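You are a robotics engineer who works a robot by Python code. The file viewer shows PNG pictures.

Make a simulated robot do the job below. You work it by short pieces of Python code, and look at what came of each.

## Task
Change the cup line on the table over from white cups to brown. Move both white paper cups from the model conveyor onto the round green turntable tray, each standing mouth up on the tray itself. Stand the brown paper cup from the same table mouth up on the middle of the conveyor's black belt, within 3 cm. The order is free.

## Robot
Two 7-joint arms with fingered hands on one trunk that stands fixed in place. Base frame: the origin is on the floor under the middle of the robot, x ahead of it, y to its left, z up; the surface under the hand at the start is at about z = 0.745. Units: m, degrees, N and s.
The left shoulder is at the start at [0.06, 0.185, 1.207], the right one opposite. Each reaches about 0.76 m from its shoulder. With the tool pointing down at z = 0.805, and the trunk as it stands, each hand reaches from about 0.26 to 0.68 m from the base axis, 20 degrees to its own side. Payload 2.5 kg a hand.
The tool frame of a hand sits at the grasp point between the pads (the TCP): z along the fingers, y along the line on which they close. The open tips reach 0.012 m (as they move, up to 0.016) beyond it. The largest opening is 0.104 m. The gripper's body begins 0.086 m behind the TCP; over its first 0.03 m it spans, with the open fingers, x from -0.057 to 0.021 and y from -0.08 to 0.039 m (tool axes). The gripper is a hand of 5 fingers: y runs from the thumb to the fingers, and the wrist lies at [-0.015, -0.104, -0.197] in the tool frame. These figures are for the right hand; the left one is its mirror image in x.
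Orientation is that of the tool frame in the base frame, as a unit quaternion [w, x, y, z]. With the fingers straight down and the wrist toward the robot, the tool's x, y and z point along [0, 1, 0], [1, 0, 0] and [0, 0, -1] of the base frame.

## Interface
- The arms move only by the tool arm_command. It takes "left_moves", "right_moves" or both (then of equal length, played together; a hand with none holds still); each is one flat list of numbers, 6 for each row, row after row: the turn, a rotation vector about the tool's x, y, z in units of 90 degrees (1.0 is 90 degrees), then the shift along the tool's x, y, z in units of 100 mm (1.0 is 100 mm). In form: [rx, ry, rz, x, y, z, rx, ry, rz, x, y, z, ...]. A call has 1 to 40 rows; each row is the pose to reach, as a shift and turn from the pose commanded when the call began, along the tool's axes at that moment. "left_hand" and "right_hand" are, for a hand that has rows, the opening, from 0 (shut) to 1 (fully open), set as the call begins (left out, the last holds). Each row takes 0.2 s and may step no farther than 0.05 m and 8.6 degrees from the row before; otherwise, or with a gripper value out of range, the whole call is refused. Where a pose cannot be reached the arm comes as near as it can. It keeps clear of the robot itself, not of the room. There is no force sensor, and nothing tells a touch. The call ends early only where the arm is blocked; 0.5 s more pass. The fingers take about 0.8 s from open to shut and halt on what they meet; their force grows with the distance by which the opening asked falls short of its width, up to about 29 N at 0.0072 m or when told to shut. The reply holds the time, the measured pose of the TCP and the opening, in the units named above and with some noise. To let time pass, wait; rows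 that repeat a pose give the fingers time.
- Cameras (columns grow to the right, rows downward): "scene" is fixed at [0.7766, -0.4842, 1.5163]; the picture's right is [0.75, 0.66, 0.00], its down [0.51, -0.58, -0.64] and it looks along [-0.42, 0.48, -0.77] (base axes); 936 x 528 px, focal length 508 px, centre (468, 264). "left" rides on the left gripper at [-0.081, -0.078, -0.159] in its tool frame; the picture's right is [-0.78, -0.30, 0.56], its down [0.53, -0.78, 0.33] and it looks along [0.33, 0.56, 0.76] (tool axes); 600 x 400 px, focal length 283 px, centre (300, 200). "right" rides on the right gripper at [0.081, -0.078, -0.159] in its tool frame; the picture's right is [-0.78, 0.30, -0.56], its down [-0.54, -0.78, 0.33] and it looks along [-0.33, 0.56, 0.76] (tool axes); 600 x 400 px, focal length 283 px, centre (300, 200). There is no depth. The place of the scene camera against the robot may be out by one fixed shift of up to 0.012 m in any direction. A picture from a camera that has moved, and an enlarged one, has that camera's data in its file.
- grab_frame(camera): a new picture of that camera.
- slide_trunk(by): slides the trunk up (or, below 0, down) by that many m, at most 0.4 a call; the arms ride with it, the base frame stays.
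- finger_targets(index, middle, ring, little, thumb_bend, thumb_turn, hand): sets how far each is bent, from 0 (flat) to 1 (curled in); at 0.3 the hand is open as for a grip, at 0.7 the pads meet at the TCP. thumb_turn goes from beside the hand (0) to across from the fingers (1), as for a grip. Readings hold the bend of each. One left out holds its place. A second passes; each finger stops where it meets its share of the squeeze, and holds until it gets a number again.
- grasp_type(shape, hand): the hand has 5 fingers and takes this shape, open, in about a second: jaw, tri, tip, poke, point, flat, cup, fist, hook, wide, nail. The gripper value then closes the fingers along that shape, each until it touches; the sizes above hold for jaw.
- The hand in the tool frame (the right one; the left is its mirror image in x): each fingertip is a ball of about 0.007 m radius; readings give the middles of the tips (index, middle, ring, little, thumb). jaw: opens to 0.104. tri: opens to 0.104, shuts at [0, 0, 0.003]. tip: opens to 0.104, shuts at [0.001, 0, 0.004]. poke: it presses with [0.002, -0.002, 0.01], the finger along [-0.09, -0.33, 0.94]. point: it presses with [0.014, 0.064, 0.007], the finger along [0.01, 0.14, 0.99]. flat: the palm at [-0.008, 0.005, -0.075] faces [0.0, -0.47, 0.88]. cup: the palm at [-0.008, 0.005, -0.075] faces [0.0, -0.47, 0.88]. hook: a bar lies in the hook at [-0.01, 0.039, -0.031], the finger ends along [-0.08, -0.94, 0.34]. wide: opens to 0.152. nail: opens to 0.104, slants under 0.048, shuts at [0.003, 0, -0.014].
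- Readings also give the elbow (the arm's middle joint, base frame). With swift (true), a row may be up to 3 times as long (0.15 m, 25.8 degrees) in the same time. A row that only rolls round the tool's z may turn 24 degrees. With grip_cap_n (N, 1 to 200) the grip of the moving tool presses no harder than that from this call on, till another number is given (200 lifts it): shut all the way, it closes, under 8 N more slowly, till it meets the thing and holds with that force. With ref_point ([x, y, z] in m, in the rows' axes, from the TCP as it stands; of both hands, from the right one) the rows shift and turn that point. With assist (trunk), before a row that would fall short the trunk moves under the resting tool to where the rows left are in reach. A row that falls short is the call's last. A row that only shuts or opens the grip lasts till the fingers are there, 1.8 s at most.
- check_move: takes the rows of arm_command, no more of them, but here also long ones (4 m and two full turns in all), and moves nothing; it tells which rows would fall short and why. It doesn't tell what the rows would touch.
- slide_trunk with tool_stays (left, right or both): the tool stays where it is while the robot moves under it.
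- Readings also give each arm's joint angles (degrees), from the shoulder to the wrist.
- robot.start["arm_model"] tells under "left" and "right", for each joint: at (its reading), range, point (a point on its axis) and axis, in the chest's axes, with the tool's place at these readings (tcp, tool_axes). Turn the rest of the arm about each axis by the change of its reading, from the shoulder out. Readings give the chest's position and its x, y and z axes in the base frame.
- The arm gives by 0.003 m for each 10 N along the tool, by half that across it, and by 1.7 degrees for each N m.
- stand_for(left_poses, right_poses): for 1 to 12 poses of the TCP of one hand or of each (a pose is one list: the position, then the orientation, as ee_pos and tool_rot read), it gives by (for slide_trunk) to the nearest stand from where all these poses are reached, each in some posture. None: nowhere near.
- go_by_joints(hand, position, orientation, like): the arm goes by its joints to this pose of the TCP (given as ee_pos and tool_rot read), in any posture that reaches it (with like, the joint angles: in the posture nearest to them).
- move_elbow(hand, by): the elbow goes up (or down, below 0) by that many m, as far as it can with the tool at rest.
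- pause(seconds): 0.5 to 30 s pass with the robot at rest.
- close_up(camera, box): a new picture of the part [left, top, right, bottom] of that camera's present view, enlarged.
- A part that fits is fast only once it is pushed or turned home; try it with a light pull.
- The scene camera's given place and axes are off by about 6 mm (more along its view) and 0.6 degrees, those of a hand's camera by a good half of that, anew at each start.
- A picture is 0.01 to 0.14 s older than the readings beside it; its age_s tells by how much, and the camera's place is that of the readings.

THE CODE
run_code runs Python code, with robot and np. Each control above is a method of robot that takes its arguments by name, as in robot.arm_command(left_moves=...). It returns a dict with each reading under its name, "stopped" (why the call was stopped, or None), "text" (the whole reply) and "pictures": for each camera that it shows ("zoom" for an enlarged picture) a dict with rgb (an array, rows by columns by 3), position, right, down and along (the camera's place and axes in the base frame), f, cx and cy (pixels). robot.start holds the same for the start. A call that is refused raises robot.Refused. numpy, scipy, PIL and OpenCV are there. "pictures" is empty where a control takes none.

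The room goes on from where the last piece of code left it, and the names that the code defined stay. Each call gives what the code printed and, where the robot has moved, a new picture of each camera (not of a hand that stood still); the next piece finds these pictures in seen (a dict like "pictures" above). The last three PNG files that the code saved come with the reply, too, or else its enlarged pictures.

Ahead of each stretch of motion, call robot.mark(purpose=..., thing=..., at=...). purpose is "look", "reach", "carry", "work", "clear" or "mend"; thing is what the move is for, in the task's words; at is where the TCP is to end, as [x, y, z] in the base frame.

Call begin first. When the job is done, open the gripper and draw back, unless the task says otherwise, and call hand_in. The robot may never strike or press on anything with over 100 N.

Request:
begin()

```text
The code runs in /workdir/runs/start0.
time_s: 0.0
left_ee_pos: [0.3781, 0.0683, 0.9552]
left_tool_rot: [0.0, 0.707, 0.707, 0.0]
left_width: 0.1037
left_shape: jaw
left_bend: [0.3, 0.3, 0.3, 0.3, 0.3, 0.97]
left_fingertips: [[-0.0066, 0.0572, 0.0029], [0.0108, 0.0592, 0.0039], [0.028, 0.0593, 0.0], [0.043, 0.0567, -0.0191], [-0.0004, -0.0591, 0.0017]]
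left_joint angles: [20.7, 11.8, -34.9, 134.4, 0.0, -114.4, 36.6]
left_elbow: [0.1695, 0.2286, 0.9646]
right_ee_pos: [0.4394, -0.2998, 1.0504]
right_tool_rot: [0.0, 0.707, 0.707, 0.0]
right_width: 0.1039
right_shape: jaw
right_bend: [0.3, 0.3, 0.3, 0.3, 0.3, 0.97]
right_fingertips: [[0.0057, 0.058, 0.0039], [-0.0108, 0.0585, 0.004], [-0.0282, 0.0588, -0.0001], [-0.043, 0.0573, -0.0194], [0.0008, -0.059, 0.0018]]
right_joint angles: [29.8, 58.8, -4.5, 118.5, 57.0, -94.4, 26.3]
right_elbow: [0.1492, -0.4128, 1.0942]
trunk travel left (down, up): [-0.602, 0.338]
chest position: [0.0003, 0.0011, 1.2074]
chest axes: [[1.0, 0.0, 0.0], [0.0, 1.0, 0.0], [0.0, 0.0, 1.0]]
at 0 s; pictures: scene, right, left
```

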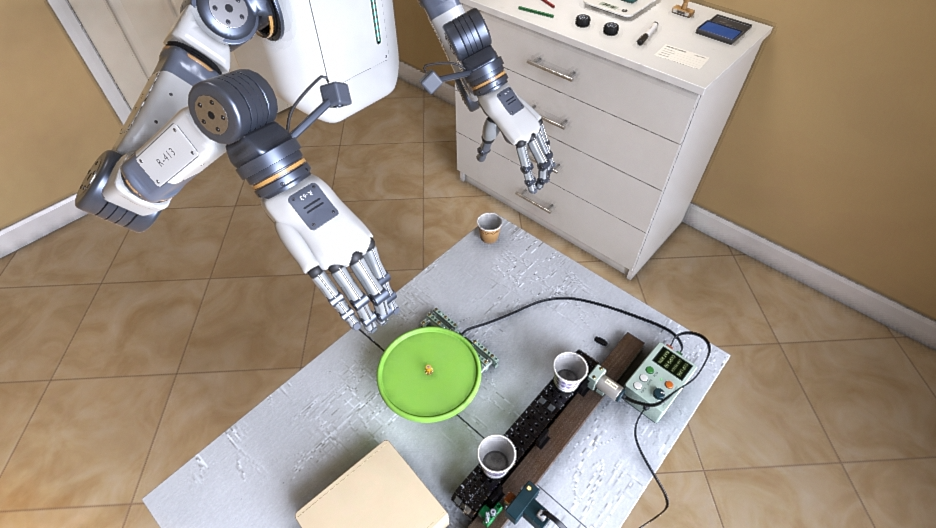

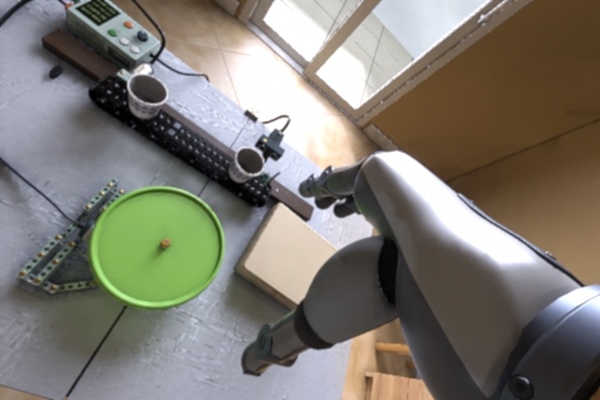

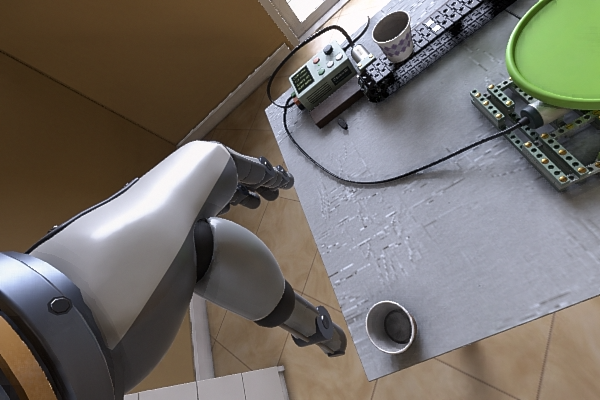

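```python
import numpy as np
from PIL import Image
st=robot.start
print(st.keys())
for k,v in st['pictures'].items():
    print(k,{a:b for a,b in v.items() if a!='rgb'})
print(st['arm_model'])
z1=robot.close_up(camera='scene',box=[360,290,680,528])
Image.fromarray(z1['pictures']['zoom']['rgb']).save('a.png')
print({a:b for a,b in z1['pictures']['zoom'].items() if a!='rgb'}, z1['pictures']['zoom']['rgb'].shape)
z2=robot.close_up(camera='scene',box=[440,190,540,270])
Image.fromarray(z2['pictures']['zoom']['rgb']).save('b.png')
print(z2['text'])
```

```text
dict_keys(['stopped', 'text', 'time_s', 'left_ee_pos', 'left_tool_rot', 'left_width', 'left_shape', 'left_bend', 'left_fingertips', 'left_joint angles', 'left_elbow', 'right_ee_pos', 'right_tool_rot', 'right_width', 'right_shape', 'right_bend', 'right_fingertips', 'right_joint angles', 'right_elbow', 'trunk travel left (down, up)', 'chest position', 'chest axes', 'pictures', 'arm_model'])
scene {'position': array([ 0.7766, -0.4842,  1.5163]), 'right': array([0.749 , 0.6626, 0.    ]), 'down': array([ 0.5093, -0.5757, -0.6397]), 'along': array([-0.4239,  0.4791, -0.7686]), 'f': 508.0, 'cx': 468.0, 'cy': 264.0, 'age_s': 0.054}
right {'position': array([ 0.3597, -0.2174,  1.2085]), 'right': array([ 0.297 , -0.775 ,  0.5579]), 'down': array([-0.7764, -0.5361, -0.3313]), 'along': array([ 0.5558, -0.3348, -0.7609]), 'f': 283.4, 'cx': 300.0, 'cy': 200.0, 'age_s': 0.021}
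left {'position': array([ 0.3001, -0.0119,  1.1147]), 'right': array([-0.2959, -0.7763, -0.5566]), 'down': array([-0.7761,  0.5351, -0.3337]), 'along': array([ 0.5569,  0.3332, -0.7608]), 'f': 283.4, 'cx': 300.0, 'cy': 200.0, 'age_s': 0.036}
{'left': {'at': [20.73, 11.79, -34.9, 134.36, 0.02, -114.38, 36.61], 'range': [[-66.0, 170.0], [-23.0, 147.0], [-147.0, 147.0], [2.0, 144.0], [-164.0, 164.0], [-115.0, 115.0], [-172.0, 172.0]], 'point': [[0.06, 0.1262, 0.0], [0.06, 0.185, 0.0], [0.0881, 0.2015, -0.0742], [0.1697, 0.2289, -0.2436], [0.2139, 0.1788, -0.1901], [0.2733, 0.0828, -0.0541], [0.3064, 0.0828, -0.098]], 'axis': [[0.0, -1.0, 0.0], [0.9352, 0.0, 0.354], [-0.3465, -0.2043, 0.9155], [-0.4758, -0.8028, -0.3592], [-0.3357, 0.5433, -0.7695], [-0.4761, -0.8028, -0.359], [-0.6018, -0.0003, 0.7987]], 'slides': [False, False, False, False, False, False, False], 'tcp': [0.3777, 0.0678, -0.2513], 'tool_axes': [[-0.0002, 1.0, 0.0002], [1.0, 0.0002, -0.0001], [-0.0001, 0.0002, -1.0]]}, 'right': {'at': [29.79, 58.78, -4.47, 118.47, 56.98, -94.42, 26.33], 'range': [[-66.0, 170.0], [-23.0, 147.0], [-147.0, 147.0], [2.0, 144.0], [-164.0, 164.0], [-115.0, 115.0], [-172.0, 172.0]], 'point': [[0.06, -0.1262, 0.0], [0.06, -0.185, 0.0], [0.0809, -0.2543, -0.0364], [0.1475, -0.4151, -0.1127], [0.2161, -0.3929, -0.0666], [0.334, -0.3145, 0.0393], [0.3671, -0.3145, -0.0047]], 'axis': [[0.0, -1.0, 0.0], [-0.8679, 0.0, -0.4967], [0.2575, -0.8552, -0.4498], [-0.3559, -0.5167, 0.7787], [0.6669, 0.4433, 0.5989], [0.355, -0.8957, 0.2676], [0.6018, -0.0001, -0.7987]], 'slides': [False, False, False, False, False, False, False], 'tcp': [0.4384, -0.2996, -0.158], 'tool_axes': [[-0.0008, 1.0, -0.0008], [1.0, 0.0008, 0.0], [0.0, -0.0008, -1.0]]}}
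{'position': array([ 0.7766, -0.4842,  1.5163]), 'right': array([0.749 , 0.6626, 0.    ]), 'down': array([ 0.5093, -0.5757, -0.6397]), 'along': array([-0.4239,  0.4791, -0.7686]), 'f': 1127.0, 'cx': 352.6, 'cy': -57.7, 'age_s': 0.054} (528, 936, 3)
6.60 times; it has an f, cx and cy of its own
at 0 s; pictures: a.png, b.png
```

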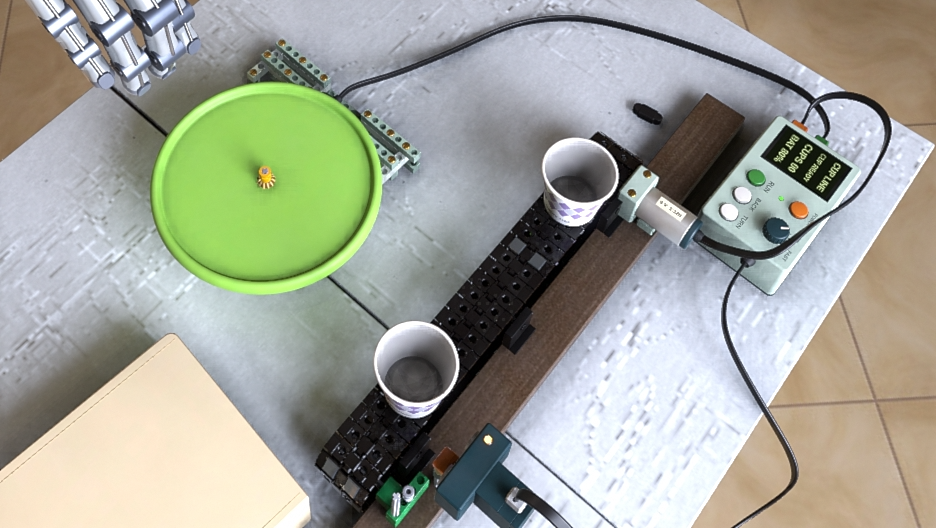

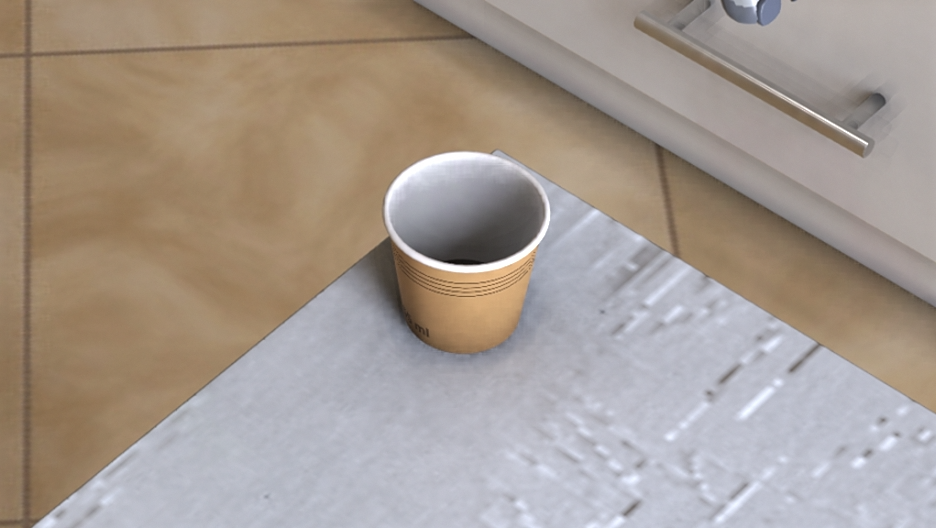

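```python
def zoom(cam,box,name):
    z=robot.close_up(camera=cam,box=box)['pictures']['zoom']
    Image.fromarray(z['rgb']).save(name)
    return z
ZS1=z1['pictures']['zoom']; ZSb=z2['pictures']['zoom']
ZR=zoom('right',[60,50,330,230],'a.png')
ZR2=zoom('right',[10,160,250,320],'b.png')
ZL=zoom('left',[330,0,480,100],'c.png')
for z in (ZR,ZR2,ZL): print({a:b for a,b in z.items() if a!='rgb'}, z['rgb'].shape)
```

```text
{'position': array([ 0.3597, -0.2174,  1.2085]), 'right': array([ 0.297 , -0.775 ,  0.5579]), 'down': array([-0.7764, -0.5361, -0.3313]), 'along': array([ 0.5558, -0.3348, -0.7609]), 'f': 629.8, 'cx': 533.3, 'cy': 333.3, 'age_s': 0.021} (400, 600, 3)
{'position': array([ 0.3597, -0.2174,  1.2085]), 'right': array([ 0.297 , -0.775 ,  0.5579]), 'down': array([-0.7764, -0.5361, -0.3313]), 'along': array([ 0.5558, -0.3348, -0.7609]), 'f': 708.5, 'cx': 725.0, 'cy': 100.0, 'age_s': 0.021} (400, 600, 3)
{'position': array([ 0.3001, -0.0119,  1.1147]), 'right': array([-0.2959, -0.7763, -0.5566]), 'down': array([-0.7761,  0.5351, -0.3337]), 'along': array([ 0.5569,  0.3332, -0.7608]), 'f': 1133.7, 'cx': -120.0, 'cy': 800.0, 'age_s': 0.036} (400, 600, 3)
at 0 s; pictures: a.png, b.png, c.png
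```

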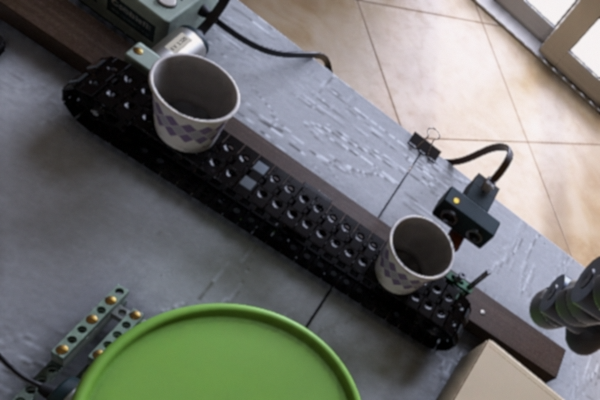

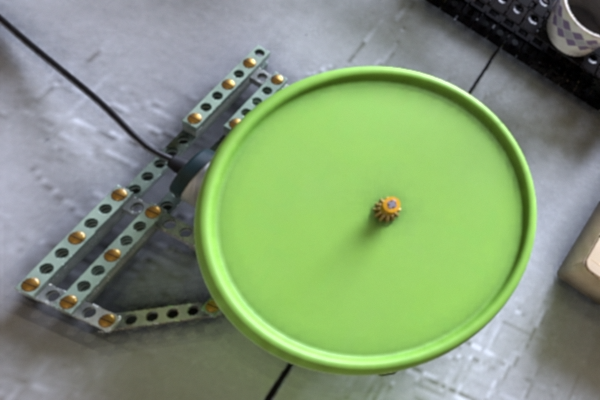

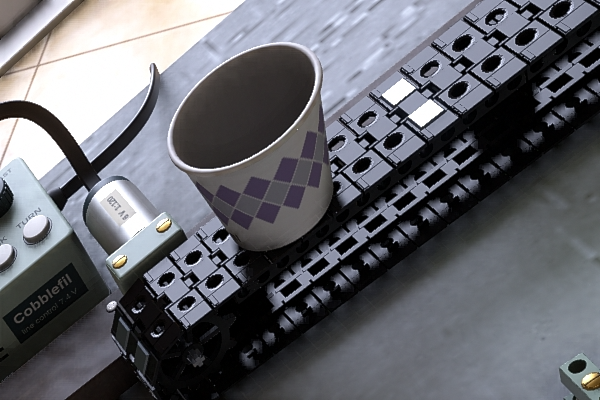

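```python
def ray(c,u,v):
    d=c['along']+c['right']*(u-c['cx'])/c['f']+c['down']*(v-c['cy'])/c['f']
    return c['position'],d/np.linalg.norm(d)
def proj(c,P):
    P=np.asarray(P,float)-c['position']
    z=P@c['along']
    return np.stack([c['cx']+c['f']*(P@c['right'])/z,c['cy']+c['f']*(P@c['down'])/z],-1)
def tri(*obs):
    A=np.zeros((3,3));b=np.zeros(3);R=[]
    for c,u,v in obs:
        o,d=ray(c,u,v);M=np.eye(3)-np.outer(d,d);A+=M;b+=M@o;R.append((o,M))
    P=np.linalg.solve(A,b)
    return P.round(4),[round(float(np.linalg.norm(M@(P-o))),4) for o,M in R]
def onz(c,u,v,z):
    o,d=ray(c,u,v);return (o+d*(z-o[2])/d[2]).round(4)
S0=st['pictures']['scene'];R0=st['pictures']['right'];L0=st['pictures']['left']
print('hub top',tri((ZS1,265,172),(ZR2,391,204)))
print('cupA rim',tri((ZS1,580,170),(ZR,195,88),(ZL,246,107)))
print('cupA rim',tri((ZR,195,88),(ZL,246,107)))
print('cupB rim',tri((ZS1,416,361),(ZR,422,246)))
print('brown rim',tri((ZSb,467,212),(L0,390,327)))
print('screw',tri((ZS1,647,174),(ZR,139,50),(ZL,120,262)))
print('led',tri((ZS1,488,439),(ZR,457,200)))
print('table corner',tri((ZSb,496,151),(L0,369,380)))
ZL2=zoom('left',[345,285,450,355],'a.png')
ZL3=zoom('left',[420,0,600,120],'b.png')
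ZS3=zoom('scene',[370,315,500,430],'c.png')
```

```text
hub top (array([ 0.4748, -0.2362,  0.7987]), [0.0004, 0.0004])
cupA rim (array([ 0.6462, -0.1033,  0.8351]), [0.0038, 0.0061, 0.0056])
cupA rim (array([ 0.6352, -0.102 ,  0.8467]), [0.0039, 0.0039])
cupB rim (array([ 0.6452, -0.2762,  0.8275]), [0.0011, 0.0011])
brown rim (array([0.3339, 0.0855, 0.7844]), [0.0021, 0.0021])
screw (array([ 0.6764, -0.0502,  0.793 ]), [0.0044, 0.0056, 0.0058])
led (array([ 0.705 , -0.2826,  0.8251]), [0.001, 0.001])
table corner (array([0.2959, 0.1492, 0.7394]), [0.003, 0.003])
at 0 s; pictures: a.png, b.png, c.png
```

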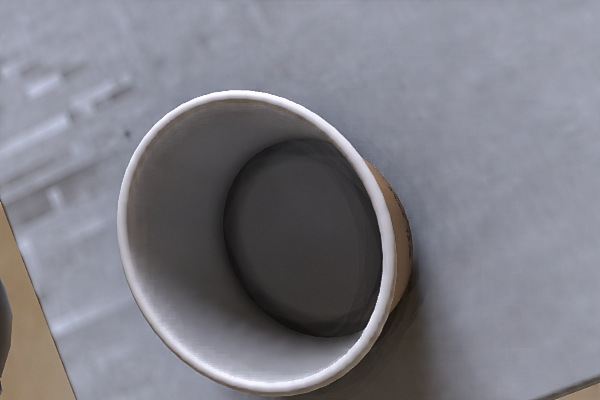

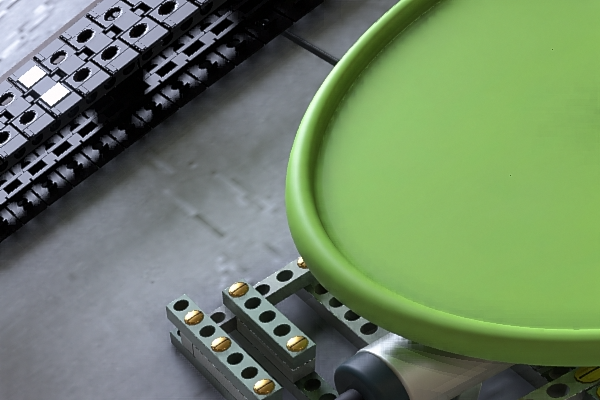

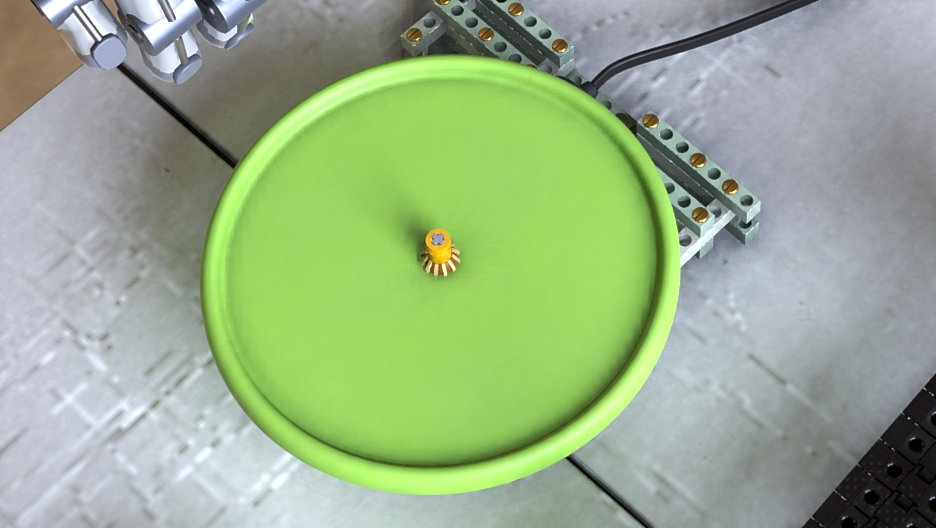

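```python
from scipy.spatial.transform import Rotation as Rot
def Rq(q): return Rot.from_quat([q[1],q[2],q[3],q[0]]).as_matrix()
from PIL import ImageDraw
ZS4=zoom('scene',[320,260,430,345],'a.png')
ZS5=zoom('scene',[460,110,580,205],'b.png')
for side,Z,n in (('right',ZS4,'a.png'),('left',ZS5,'b.png')):
    P=np.array(st[side+'_ee_pos'])+np.array(st[side+'_fingertips'])@Rq(st[side+'_tool_rot']).T
    uv=proj(Z,P);print(P.round(4),uv.round(1))
    im=Image.fromarray(Z['rgb']);d=ImageDraw.Draw(im)
    for u,v in uv: d.ellipse([u-3,v-3,u+3,v+3],fill='red')
    im.save(n)
ZS6=zoom('scene',[430,420,570,528],'c.png')
```

```text
[[ 0.4974 -0.2941  1.0465]
 [ 0.4979 -0.3106  1.0464]
 [ 0.4982 -0.328   1.0505]
 [ 0.4967 -0.3428  1.0698]
 [ 0.3804 -0.299   1.0486]] [[585.7 295.2]
 [519.9 354.2]
 [444.1 404.3]
 [354.8 392.3]
 [154.4 -22.4]]
[[0.4353 0.0617 0.9523]
 [0.4373 0.0791 0.9513]
 [0.4374 0.0963 0.9552]
 [0.4348 0.1113 0.9743]
 [0.319  0.0679 0.9535]] [[535.7 427.8]
 [575.6 404.2]
 [611.1 366.1]
 [641.  288.4]
 [252.1 251.1]]
at 0 s; pictures: a.png, b.png, c.png
```

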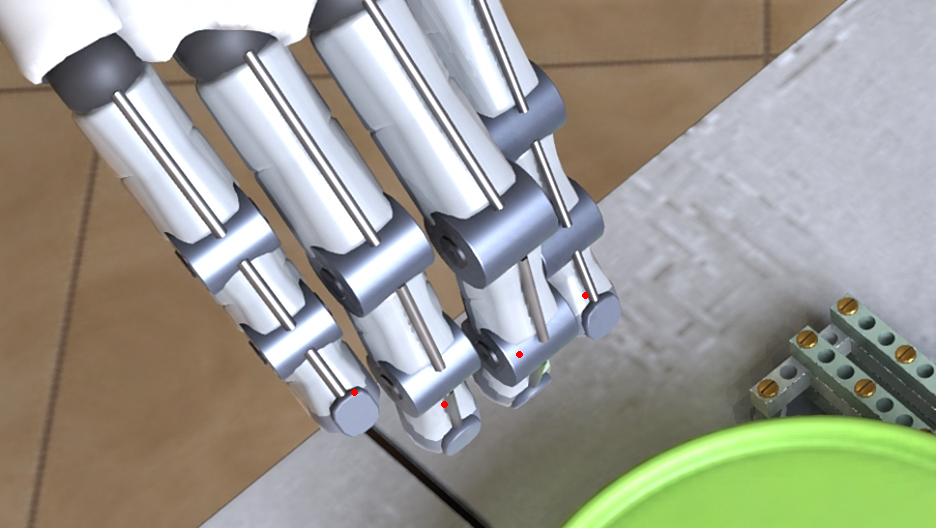

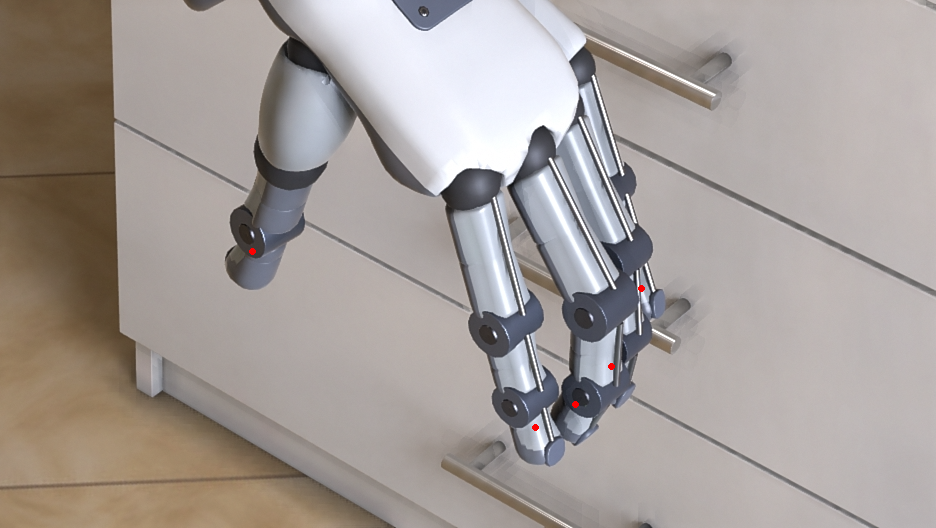

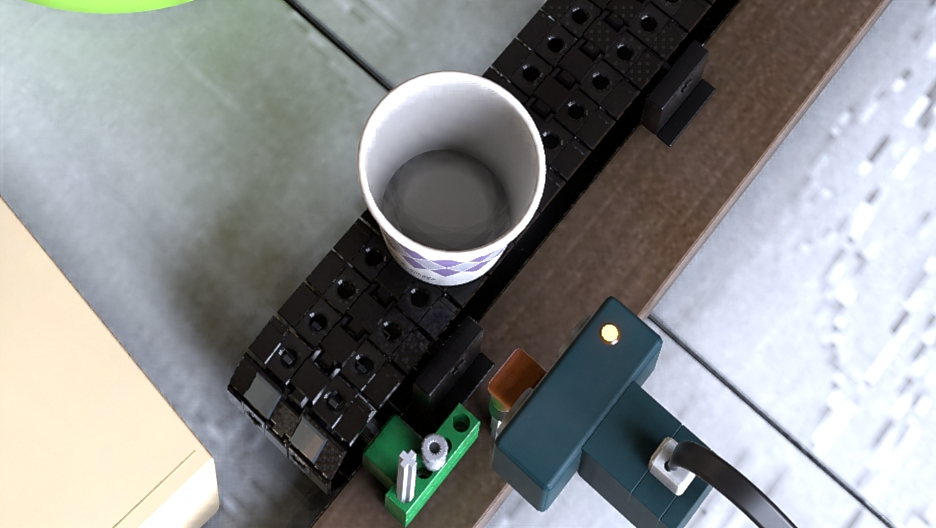

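```python
ZS7=zoom('scene',[520,325,650,420],'a.png')
ZR3=zoom('right',[80,55,190,130],'b.png')
ZR4=zoom('right',[205,135,310,215],'c.png')
```

```text
at 0 s; pictures: a.png, b.png, c.png
```

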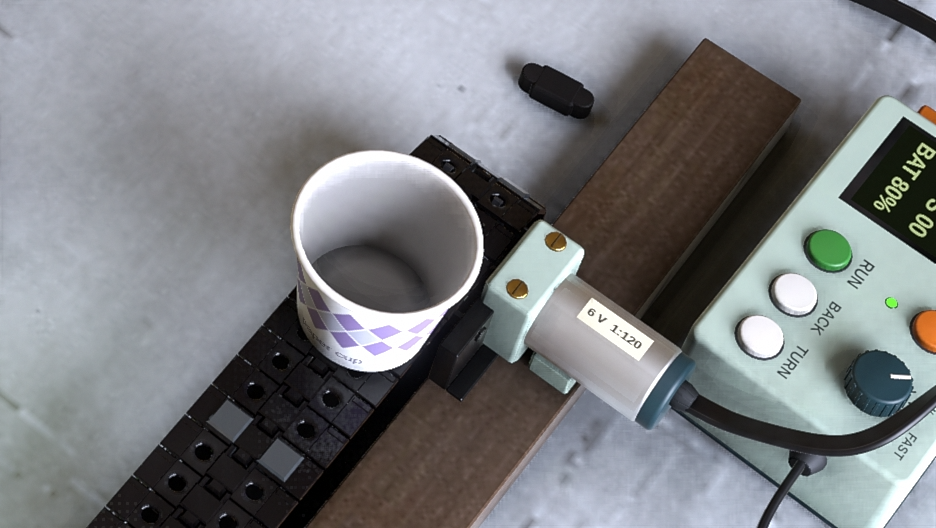

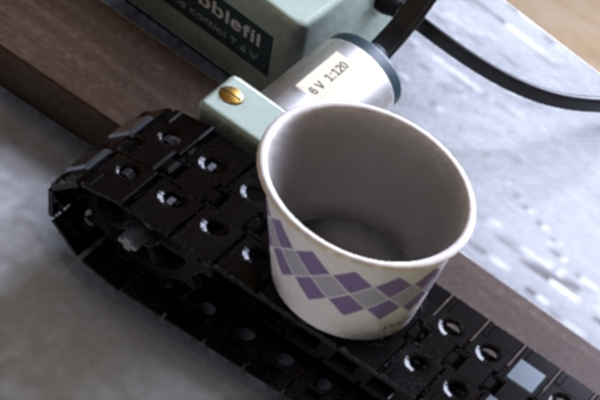

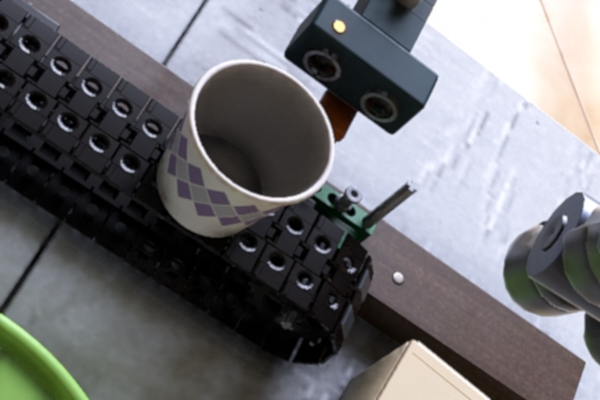

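```python
from scipy.optimize import least_squares
def camid(c):
    for k,b in (('S',S0),('R',R0),('L',L0)):
        if np.allclose(c['position'],b['position'],atol=1e-3): return k
def adj(c,p):
    Rm=Rot.from_rotvec(p[3:6]).as_matrix()
    d=dict(c);d['position']=c['position']+p[:3]
    for k in('right','down','along'): d[k]=Rm@c[k]
    return d
pts={
'hub':[(ZS3,438,240),(ZR2,391,204)],
's1':[(ZS3,651,121),(ZR2,195,118),(ZL3,264,386)],
's2':[(ZS3,698,160),(ZR2,229,84),(ZL3,221,344)],
's3':[(ZS3,730,187),(ZR2,249,63),(ZL3,194,317)],
's4':[(ZS3,700,215),(ZR2,278,79),(ZL3,238,290)],
's5':[(ZS3,560,46),(ZR2,120,194)],
's6':[(ZS3,515,9),(ZR2,78,238)],
's7':[(ZS3,485,35),(ZR2,113,255)],
's8':[(ZS3,414,35),(ZR2,108,321)],
'ms1':[(ZS7,555,241),(ZR3,232,96),(ZL,120,262)],
'ms2':[(ZS7,517,289),(ZL,164,226)],
'led':[(ZS6,610,333),(ZR4,339,26)],
'pin':[(ZS6,407,457),(ZR4,411,186)],
'bush':[(ZS6,434,446),(ZR4,353,193)],
'g1':[(ZS7,229,422),(ZL,425,113),(ZR,248,183),(ZL3,55,94)],
'g2':[(ZS7,281,459),(ZL,398,92),(ZR3,527,376),(ZL3,32,76)],
'corner':[(ZSb,496,151),(L0,369,380.5)],
'blk':[(ZS7,556,90),(R0,55.5,72.5),(L0,342,123)],
}
names=list(pts)
X0=np.array([tri(*pts[n])[0] for n in names])
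tips={}
for side in('left','right'):
    tips[side]=np.array(st[side+'_ee_pos'])+np.array(st[side+'_fingertips'])@Rq(st[side+'_tool_rot']).T
known=[(ZS4,tips['right'][0],586,315),(ZS4,tips['right'][1],510,380),(ZS4,tips['right'][2],438,427),(ZS4,tips['right'][3],343,410),(ZS5,tips['left'][0],535,444),(ZS5,tips['left'][4],248,268)]
def res(x):
    cp={'S':x[0:6],'R':x[6:12],'L':x[12:18]}
    X=x[18:].reshape(-1,3);r=[]
    r+=list(cp['S'][:3]/0.007)+list(cp['S'][3:]/np.radians(0.45))
    for k in'RL': r+=list(cp[k][:3]/0.0025)+list(cp[k][3:]/np.radians(0.3))
    for n,P in zip(names,X):
        for c,u,v in pts[n]:
            k=camid(c);base={'S':508,'R':283.4,'L':283.4}[k]
            s=max(1.5,0.3*c['f']/base) if c['f']/base>1.1 else 0.8
            r+=list((proj(adj(c,cp[k]),P)-[u,v])/s)
    for c,P,u,v in known: r+=list((proj(adj(c,cp['S']),P)-[u,v])/7)
    return np.array(r)
sol=least_squares(res,np.r_[np.zeros(18),X0.ravel()])
x=sol.x;CP={'S':x[0:6],'R':x[6:12],'L':x[12:18]}
for k in CP: print(k,(CP[k][:3]*1000).round(1),np.degrees(CP[k][3:]).round(2))
print(np.abs(sol.fun).max(),np.sqrt((sol.fun**2).mean()))
for n,P in zip(names,x[18:].reshape(-1,3)): print(n,P.round(4))
A=lambda c: adj(c,CP[camid(c)])
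```

```text
S [1.1 2.1 0.3] [0.2  0.24 0.11]
R [ 4.5 -0.7 -1.2] [-0.11 -0.41 -0.12]
L [-3.6 -0.5 -0.5] [-0.03  0.19 -0.27]
1.7831625040709682 0.39724915253092125
hub [ 0.4776 -0.2369  0.8146]
s1 [ 0.4833 -0.1343  0.7711]
s2 [ 0.5071 -0.1353  0.771 ]
s3 [ 0.523 -0.136  0.771]
s4 [ 0.5224 -0.1519  0.7708]
s5 [ 0.4355 -0.1318  0.7699]
s6 [ 0.4112 -0.1311  0.7702]
s7 [ 0.4105 -0.1468  0.7694]
s8 [ 0.3858 -0.1616  0.7612]
ms1 [ 0.6747 -0.0518  0.7967]
ms2 [ 0.6746 -0.0715  0.7964]
led [ 0.7035 -0.2821  0.8355]
pin [ 0.6804 -0.336   0.8151]
bush [ 0.6808 -0.324   0.7913]
g1 [ 0.6373 -0.1555  0.7931]
g2 [ 0.6541 -0.1554  0.7935]
corner [0.2929 0.1484 0.7458]
blk [0.6401 0.0204 0.7526]
at 0 s; pictures: none, as the robot has not moved
```

```python
th=np.linspace(0,2*np.pi,361)
def circ(c,r): return np.c_[c[0]+r*np.cos(th),c[1]+r*np.sin(th),np.full_like(th,c[2])]
def fitc(obs,x0,fixz=None,fixxy=None):
    def f(x):
        r=[]
        for c,b in obs:
            uv=proj(c,circ(x[:3],x[3]));e=[uv[:,0].min(),uv[:,1].min(),uv[:,0].max(),uv[:,1].max()]
            r+=[(a-bb) for a,bb in zip(e,b) if bb is not None]
        if fixz is not None: r.append((x[2]-fixz)*1e5)
        if fixxy is not None: r+=list((x[:2]-fixxy)*1e5)
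        return r
    s=least_squares(f,x0,x_scale=0.01);return s.x.round(4),s.fun.round(1)
cA=fitc([(A(ZS7),[292,151,484,321]),(A(ZR3),[257,102,477,271]),(A(ZL),[167,42,324,174])],[.645,-.1,.84,.03]);print('A',cA)
cB=fitc([(A(ZS6),[359,71,546,260]),(A(ZR4),[188,60,335,204])],[.645,-.27,.84,.03]);print('B',cB)
cC=fitc([(A(ZSb),[383,152,551,273]),(A(ZL2),[117,90,396,396])],[.33,.08,.79,.03]);print('C',cC)
cT=fitc([(A(ZS3),[201,55,681,495]),(A(ZR2),[195,66,537,375]),(A(ZL3),[286,None,None,366])],[.47,-.23,.8,.09]);print('T',cT)
# bases
print('A base',fitc([(A(ZS7),[None,None,None,372]),(A(ZR3),[None,None,None,339]),(A(ZL),[None,None,None,251])],[.645,-.1,.79,.022],fixxy=cA[0][:2],fixz=0.793))
print('B base',fitc([(A(ZS6),[None,None,None,286]),(A(ZR4),[157,None,None,237])],[.645,-.27,.79,.022],fixxy=cB[0][:2],fixz=0.793))
print('C base',fitc([(A(ZSb),[None,None,None,353]),(A(ZL2),[None,None,412,None])],[.33,.08,.746,.022],fixxy=cC[0][:2],fixz=0.7455))
```

```text
A (array([ 0.6457, -0.1045,  0.8379,  0.0256]), array([-1.2, -0.4, -0.5,  0.8,  0.9, -0.3, -0.5, -0.4, -0.1, -0.4, -1.3,
        0.9]))
B (array([ 0.6451, -0.2764,  0.8383,  0.0255]), array([-1.2,  0.4, -0.3,  0.2,  0. , -0.9, -1. , -0.8]))
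C (array([0.3311, 0.0856, 0.7904, 0.0257]), array([-1.1,  0.6, -0.1, -0.1, -0.4,  0.1, -0.3, -0.1]))
T (array([ 0.4777, -0.237 ,  0.8001,  0.082 ]), array([-2.7,  2.7,  0.4, -1.3, -1.2,  1.4, -1.9, -0. , -2.2, -1.5]))
A base (array([ 0.6457, -0.1045,  0.793 ,  0.0179]), array([-0.2,  0.6, -0.5, -0. ,  0. ,  0. ]))
B base (array([ 0.6451, -0.2764,  0.793 ,  0.0181]), array([ 0.4, -0.2, -0.7, -0. , -0. , -0. ]))
C base (array([0.3311, 0.0856, 0.7455, 0.018 ]), array([ 2.1, -1. ,  0. , -0.1, -0. ]))
at 0 s; pictures: none, as the robot has not moved
```

```python
T=lambda *o: tri(*[(A(c),u,v) for c,u,v in o])
# sensor top corners
print('sensor top front +y',T((ZS6,611,296),(ZR4,322,-2)))
for uv in [(611,296),(662,338),(545,490),(495,445)]: print('sensor top',onz(A(ZS6),*uv,0.835))
for uv in [(324,0),(439,76),(414,100),(299,33)]: print('sensor top R',onz(A(ZR4),*uv,0.835))
# belt
for uv in [(228,388),(330,492),(247,350),(350,447)]: print('belt end -y',onz(A(ZS6),*uv,0.785),onz(A(ZS6),*uv,0.793))
for uv in [(432,136),(545,208)]: print('belt end +y',onz(A(ZS7),*uv,0.785),onz(A(ZS7),*uv,0.793))
for uv in [(540,8),(484,74),(363,213),(275,315),(700,22),(590,152),(440,335)]: print('belt edge',onz(A(ZS6),*uv,0.793))
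for uv in [(296,288),(90,524),(400,380),(290,505)]: print('belt edge',onz(A(ZS7),*uv,0.793))
print('box corner',T((ZS1,175,334),(R0,251,263)),T((ZS6,213,460),(ZR4,413,341)))
# tray floor
for z in (0.790,0.793,0.796,0.799,0.802): print(z,proj(A(ZS3),[0.4776,-0.2369,z]).round(1),proj(A(ZR2),[0.4776,-0.2369,z]).round(1))
print('floor',fitc([(A(ZS3),[232,77,656,None]),(A(ZR2),[219,81,522,None]),(A(ZL3),[315,None,None,None])],[.47,-.23,.8,.07]))
ZS8=zoom('scene',[410,355,448,385],'a.png')
ZR5=zoom('right',[148,232,184,256],'b.png')
im=Image.fromarray(S0['rgb']).resize((1872,1056));im.save('c.png')
```

```text
sensor top front +y (array([ 0.7001, -0.2739,  0.8434]), [0.0031, 0.0031])
sensor top [ 0.698  -0.2743  0.835 ]
sensor top [ 0.7144 -0.2739  0.835 ]
sensor top [ 0.7141 -0.3229  0.835 ]
sensor top [ 0.698  -0.3231  0.835 ]
sensor top R [ 0.7096 -0.2733  0.835 ]
sensor top R [ 0.7135 -0.3223  0.835 ]
sensor top R [ 0.697  -0.3178  0.835 ]
sensor top R [ 0.6904 -0.2715  0.835 ]
belt end -y [ 0.6277 -0.3491  0.785 ] [ 0.6293 -0.3506  0.793 ]
belt end -y [ 0.6663 -0.3502  0.785 ] [ 0.6675 -0.3516  0.793 ]
belt end -y [ 0.6249 -0.3382  0.785 ] [ 0.6265 -0.3398  0.793 ]
belt end -y [ 0.6629 -0.3381  0.785 ] [ 0.6642 -0.3397  0.793 ]
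belt end +y [ 0.6269 -0.039   0.785 ] [ 0.6286 -0.0439  0.793 ]
belt end +y [ 0.665  -0.0374  0.785 ] [ 0.6662 -0.0422  0.793 ]
belt edge [ 0.6264 -0.2089  0.793 ]
belt edge [ 0.6265 -0.2359  0.793 ]
belt edge [ 0.6262 -0.2904  0.793 ]
belt edge [ 0.6261 -0.3278  0.793 ]
belt edge [ 0.6651 -0.1804  0.793 ]
belt edge [ 0.6641 -0.2334  0.793 ]
belt edge [ 0.6639 -0.3013  0.793 ]
belt edge [ 0.6274 -0.1106  0.793 ]
belt edge [ 0.6266 -0.2038  0.793 ]
belt edge [ 0.6651 -0.1145  0.793 ]
belt edge [ 0.6634 -0.1641  0.793 ]
box corner (array([ 0.5111, -0.3561,  0.8061]), [0.0017, 0.0017]) (array([ 0.6388, -0.3672,  0.7943]), [0.0004, 0.0004])
0.79 [442.4 274.8] [381.8 214.4]
0.793 [441.9 270.6] [382.9 213.2]
0.796 [441.4 266.4] [384. 212.]
0.799 [440.9 262.2] [385.1 210.8]
0.802 [440.4 258. ] [386.2 209.5]
floor (array([ 0.4789, -0.2361,  0.8026,  0.0722]), array([-1. ,  0.1,  0.9,  0.7, -1.4, -2. ,  0.7]))
at 0 s; pictures: a.png, b.png, c.png
```

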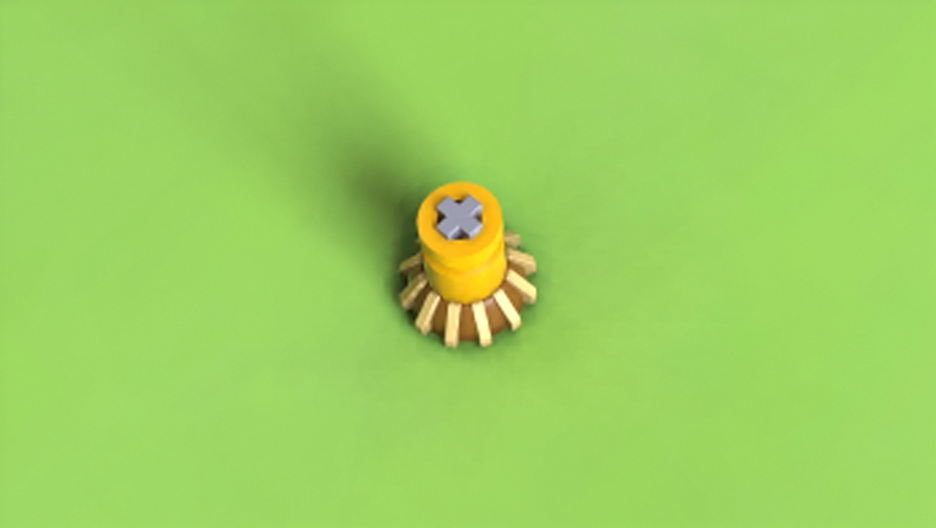

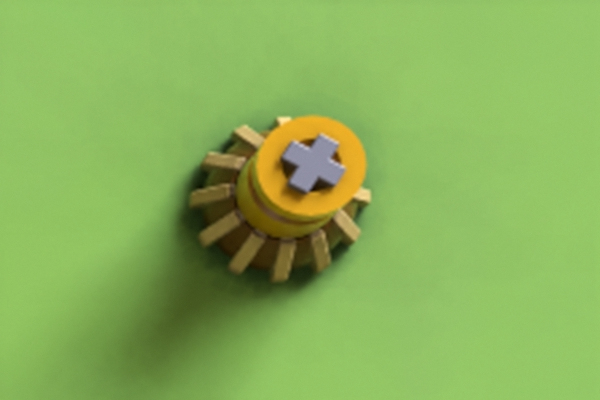

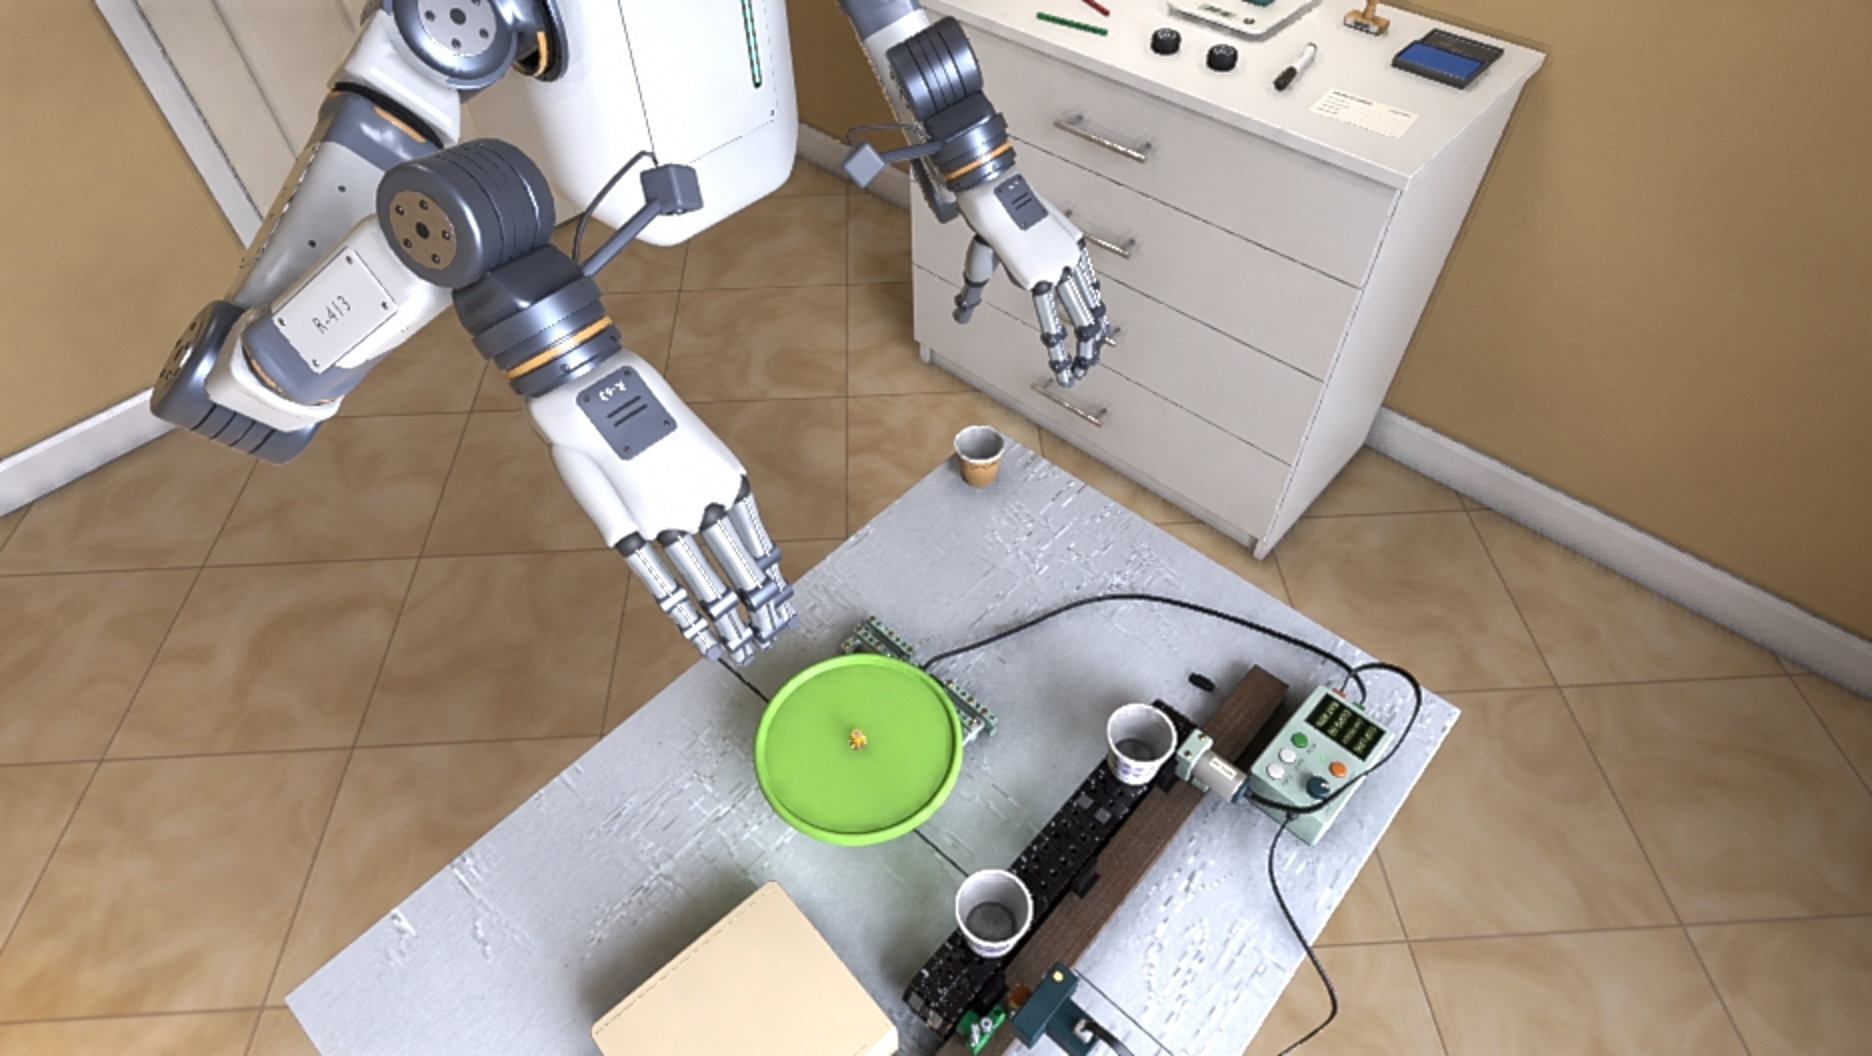

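```python
print('hub top',T((ZS8,460,217),(ZR5,313,163)),'gear base',T((ZS8,468,289),(ZR5,280,199)))
print('dresser foot',onz(A(S0),628,280,0.0),onz(A(S0),461,182,0.0))
for z in (0.8,0.85,0.9): print(z,onz(A(S0),702,90,z))
AM=st['arm_model']
def fk(side,q,dz=0.0):
    m=AM[side];Rm=np.eye(3);t=np.zeros(3);pts=[]
    for i in range(7):
        p=np.array(m['point'][i]);a=np.array(m['axis'][i]);a=a/np.linalg.norm(a)
        pts.append(Rm@p+t)
        Ri=Rot.from_rotvec(a*np.radians(q[i]-m['at'][i])).as_matrix()
        t=Rm@(p-Ri@p)+t;Rm=Rm@Ri
    off=np.array([0,0,1.2074+dz])
    return Rm@np.array(m['tcp'])+t+off,Rm@np.array(m['tool_axes']).T,np.array(pts)+off
def ik(side,P,Rt,q0=None,dz=0.0):
    m=AM[side];rg=np.array(m['range']);q0=np.array(m['at'] if q0 is None else q0,float)
    def f(q):
        p,r,_=fk(side,q,dz)
        return np.r_[(p-P)*1000,Rot.from_matrix(r@Rt.T).as_rotvec()*200,(q-q0)*0.005]
    s=least_squares(f,np.clip(q0,rg[:,0]+1.1,rg[:,1]-1.1),bounds=(rg[:,0]+1,rg[:,1]-1))
    return s.x,np.linalg.norm(s.fun[:6])
RD=np.array([[0,1,0],[1,0,0],[0,0,-1.]]).T
def ori(yaw,tilt=0,tdir=0):
    # yaw about vertical; then fingers leaned by tilt toward heading tdir
    ax=np.array([np.sin(np.radians(tdir)),-np.cos(np.radians(tdir)),0])
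    return Rot.from_rotvec(ax*np.radians(tilt)).as_matrix()@Rot.from_euler('z',yaw,degrees=True).as_matrix()@RD
def quat(Rm):
    q=Rot.from_matrix(Rm).as_quat();return [q[3],q[0],q[1],q[2]]
PA=np.array([0.6457,-0.1045,0.825]);PB=np.array([0.6451,-0.2764,0.825]);PM=np.array([0.6455,-0.193,0.825]);PC=np.array([0.3311,0.0856,0.778])
for dz in (0,-0.1,-0.2):
  for nm,P in (('B',PB),('A',PA)):
    for yaw,tilt,td in ((0,0,0),(0,10,0),(-45,0,0),(-45,15,0),(-60,20,0),(-90,25,0),(60,15,0),(90,20,0)):
        q,e=ik('right',P,ori(yaw,tilt,td),dz=dz);print(dz,nm,yaw,tilt,q.round(0),round(e,1))
for dz in (0,-0.1,-0.2,-0.3):
    for tilt in (15,30,45):
        q,e=ik('left',PM,ori(-32,tilt,-32),dz=dz);print('left',dz,tilt,q.round(0),round(e,1))
```

```text
hub top (array([ 0.4776, -0.2371,  0.8155]), [0.0002, 0.0002]) gear base (array([ 0.4778, -0.2372,  0.8015]), [0.0001, 0.0001])
dresser foot [0.4368 0.8152 0.    ] [-0.4159  0.8121  0.    ]
0.8 [0.439  0.8104 0.8   ]
0.85 [0.4626 0.7202 0.85  ]
0.9 [0.4862 0.63   0.9   ]
0 B 0 0 [ 58.  18. -27.  25.  37. -43.  -7.] 0.0
0 B 0 10 [ 45.  23. -26.  45.  34. -38.   1.] 0.0
0 B -45 0 [ 66.   6. -40.   9.   7. -50.  62.] 2.3
0 B -45 15 [ 45.  17. -33.  48.  -8. -54.  75.] 0.0
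0 B -60 20 [ 47.  14. -36.  44. -12. -60.  96.] 0.0
0 B -90 25 [ 63.   2. -49.  10.  -0. -60. 125.] 0.1
0 B 60 15 [  63.   20.  -16.    9.   74.  -55. -105.] 26.6
0 B 90 20 [  65.   20.  -31.    9.   82.  -63. -128.] 46.9
0 A 0 0 [ 56.   3. -38.  33.  18. -48.  23.] 0.0
0 A 0 10 [ 46.   7. -37.  50.   7. -45.  32.] 0.0
0 A -45 0 [ 66. -12. -38.   9.  -8. -58.  79.] 16.2
0 A -45 15 [ 55.  -4. -50.  31. -12. -62.  95.] 0.0
0 A -60 20 [ 62. -14. -57.   9.  -8. -59. 115.] 0.8
0 A -90 25 [ 62. -18.  -9.   9. -47. -66. 134.] 23.2
0 A 60 15 [ 64.   3. -10.   9.  57. -47. -90.] 3.8
0 A 90 20 [  66.    4.  -27.    9.   71.  -56. -115.] 25.4
-0.1 B 0 0 [ 59.  25. -28.  49.  35. -63.   3.] 0.0
-0.1 B 0 10 [ 48.  29. -26.  63.  33. -56.   8.] 0.0
-0.1 B -45 0 [ 64.  16. -37.  42.   9. -76.  58.] 0.0
-0.1 B -45 15 [ 49.  22. -31.  66.  -0. -72.  67.] 0.0
-0.1 B -60 20 [ 49.  19. -32.  63.  -7. -77.  85.] 0.0
-0.1 B -90 25 [ 58.  12. -35.  48.  -7. -86. 113.] 0.0
-0.1 B 60 15 [ 74.  21. -12.   9.  63. -67. -96.] 6.4
-0.1 B 90 20 [  76.   21.  -26.    9.   72.  -75. -121.] 28.9
-0.1 A 0 0 [ 60.   8. -38.  52.  22. -68.  25.] 0.0
-0.1 A 0 10 [ 51.  12. -37.  66.  14. -63.  31.] 0.0
-0.1 A -45 0 [ 73.  -8. -46.  21.   6. -76.  73.] 0.0
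-0.1 A -45 15 [ 56.   2. -45.  55.  -8. -81.  83.] 0.0
-0.1 A -60 20 [ 58.  -2. -46.  48. -11. -85. 101.] 0.0
-0.1 A -90 25 [ 74. -17. -49.   9.  -2. -80. 130.] 1.8
-0.1 A 60 15 [ 59.  11. -25.  43.  58. -62. -62.] 0.0
-0.1 A 90 20 [  76.    4.  -17.    9.   58.  -69. -107.] 6.4
-0.2 B 0 0 [ 69.  26. -28.  53.  37. -76.   4.] 0.0
-0.2 B 0 10 [ 58.  31. -25.  69.  35. -70.   9.] 0.0
-0.2 B -45 0 [ 73.  18. -36.  47.  12. -88.  53.] 0.0
-0.2 B -45 15 [ 59.  24. -31.  71.   5. -85.  62.] 0.0
-0.2 B -60 20 [ 59.  21. -32.  70.  -1. -89.  78.] 0.0
-0.2 B -90 25 [ 67.  14. -34.  55.  -4. -98. 106.] 0.0
-0.2 B 60 15 [ 83.  22. -12.  14.  57. -77. -86.] 0.0
-0.2 B 90 20 [  87.   22.  -23.    9.   65.  -85. -114.] 23.5
-0.2 A 0 0 [ 70.   9. -37.  56.  26. -81.  24.] 0.0
-0.2 A 0 10 [ 61.  13. -37.  72.  20. -76.  30.] 0.0
-0.2 A -45 0 [ 81.  -6. -44.  31.   9. -90.  68.] 0.0
-0.2 A -45 15 [ 66.   3. -43.  62.  -2. -93.  77.] 0.0
-0.2 A -60 20 [ 67.  -1. -44.  57.  -7. -97.  93.] 0.0
-0.2 A -90 25 [ 78. -11. -45.  30.  -2. -98. 122.] 0.0
-0.2 A 60 15 [ 68.  14. -26.  50.  57. -73. -52.] 0.0
-0.2 A 90 20 [  87.    4.  -15.    9.   53.  -79. -100.] 0.9
left 0 15 [ 63. -22. -90.  13.  45. -13.  31.] 52.0
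left 0 30 [ 58. -22. -90.  11. -52.  -7. 125.] 40.7
left 0 45 [ 54. -22. -91.   9. -94. -20. 166.] 44.9
left -0.1 15 [ 74. -22. -90.  17.  63. -24.  20.] 23.8
left -0.1 30 [ 69. -22. -89.  16.  30. -10.  49.] 3.1
left -0.1 45 [ 62. -20. -91.  17. -74. -16. 150.] 0.0
left -0.2 15 [ 87. -22. -90.  19.  75. -35.  16.] 12.7
left -0.2 30 [ 63. -20. -37.  40.  12. -35.  14.] 0.0
left -0.2 45 [ 54. -15. -43.  50.  -6. -20.  32.] 0.0
left -0.3 15 [ 99. -22. -90.  18.  85. -43.  13.] 15.9
left -0.3 30 [ 74. -22. -31.  42.  16. -47.  11.] 0.0
left -0.3 45 [ 62. -15. -39.  58.   6. -35.  23.] 0.0
at 0 s; pictures: none, as the robot has not moved
```

```python
from scipy.interpolate import CubicSpline, PchipInterpolator
from scipy.spatial.transform import Slerp
CMD={s:(np.array(AM[s]['tcp'])+np.array(st['chest position']),RD.copy()) for s in('left','right')}
for s in CMD: CMD[s]=((CMD[s][0]+np.array(st[s+'_ee_pos']))/2,RD.copy())
print(CMD)
def bez(ctrl,t):
    c=[np.array(p,float) for p in ctrl]
    while len(c)>1: c=[(1-t)*a+t*b for a,b in zip(c[:-1],c[1:])]
    return c[0]
def path(side,ctrl,R1,n,rspan=(0,1),start=None):
    p0,Rr=CMD[side] if start is None else start
    ts=np.linspace(0,1,400);P=np.array([bez([p0]+list(ctrl),t) for t in ts])
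    L=np.r_[0,np.cumsum(np.linalg.norm(np.diff(P,axis=0),axis=1))];L/=L[-1]
    rv=Rot.from_matrix(R1@Rr.T).as_rotvec();out=[]
    for i in range(1,n+1):
        u=i/n;s=u*u*(3-2*u)
        p=np.array([np.interp(s,L,P[:,k]) for k in range(3)])
        w=np.clip((u-rspan[0])/(rspan[1]-rspan[0]),0,1);w=w*w*(3-2*w)
        out.append((p,Rot.from_rotvec(rv*w).as_matrix()@Rr))
    return out
def rows(side,poses):
    p0,Rr=CMD[side];o=[];pp,Rp=p0,Rr;ms=ma=0
    for p,Rm in poses:
        o+=list(Rot.from_matrix(Rr.T@Rm).as_rotvec()/(np.pi/2))+list(Rr.T@(p-p0)/0.1)
        ms=max(ms,np.linalg.norm(p-pp));ma=max(ma,np.degrees(Rot.from_matrix(Rp.T@Rm).magnitude()));pp,Rp=p,Rm
    print(side,len(poses),'rows, max step %.3f m %.1f deg'%(ms,ma))
    return [float(round(v,5)) for v in o]
LAST={}
def show(r,side='right'):
    p=np.array(r[side+'_ee_pos']);Rm=Rq(r[side+'_tool_rot'])
    print('t',r['time_s'],'stopped',r['stopped'],side,'pos',p,'err mm',((p-CMD[side][0])*1000).round(1),'rot err %.2f'%np.degrees(Rot.from_matrix(Rm@CMD[side][1].T).magnitude()),'width',r[side+'_width'],'joints',r[side+'_joint angles'],'chest',r['chest position'])
def go(right=None,left=None,**kw):
    a={}
    if right: a['right_moves']=rows('right',right)
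    if left: a['left_moves']=rows('left',left)
    r=robot.arm_command(**a,**kw)
    if right: CMD['right']=right[-1]
    if left: CMD['left']=left[-1]
    LAST['r']=r
    for s,v in(('right',right),('left',left)):
        if v: show(r,s)
    if r['stopped']: print(r['text'])
    return r
G=np.array([-0.002,0.0,0.007])
def tcp_for(base,Rm,h=0.029): return np.array(base,float)+[0,0,h]-Rm@G
RB=ori(-55,15,35)
bB=np.array([0.6451,-0.2764,0.793])
gB=tcp_for(bB,RB);preB=gB+[0,0,0.055]
pl=path('right',[[0.56,-0.29,1.03],preB+[0,0,0.07],preB],RB,13)
full=pl+path('right',[gB],RB,5,start=pl[-1])
print(gB,robot.check_move(right_moves=rows('right',full))['text'])
```

```text
{'left': (array([0.37805, 0.0686 , 0.95565]), array([[ 0.,  1.,  0.],
       [ 1.,  0.,  0.],
       [ 0.,  0., -1.]])), 'right': (array([ 0.43905, -0.29915,  1.0499 ]), array([[ 0.,  1.,  0.],
       [ 1.,  0.,  0.],
       [ 0.,  0., -1.]]))}
right 18 rows, max step 0.033 m 6.5 deg
[ 0.6451984  -0.2763311   0.82927912] every row is in reach
right fingertips at the last pose, as now bent (base frame): [[0.683, -0.32, 0.827], [0.671, -0.331, 0.822], [0.656, -0.341, 0.821], [0.639, -0.35, 0.836], [0.611, -0.228, 0.827]]
at 0 s; pictures: scene
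```

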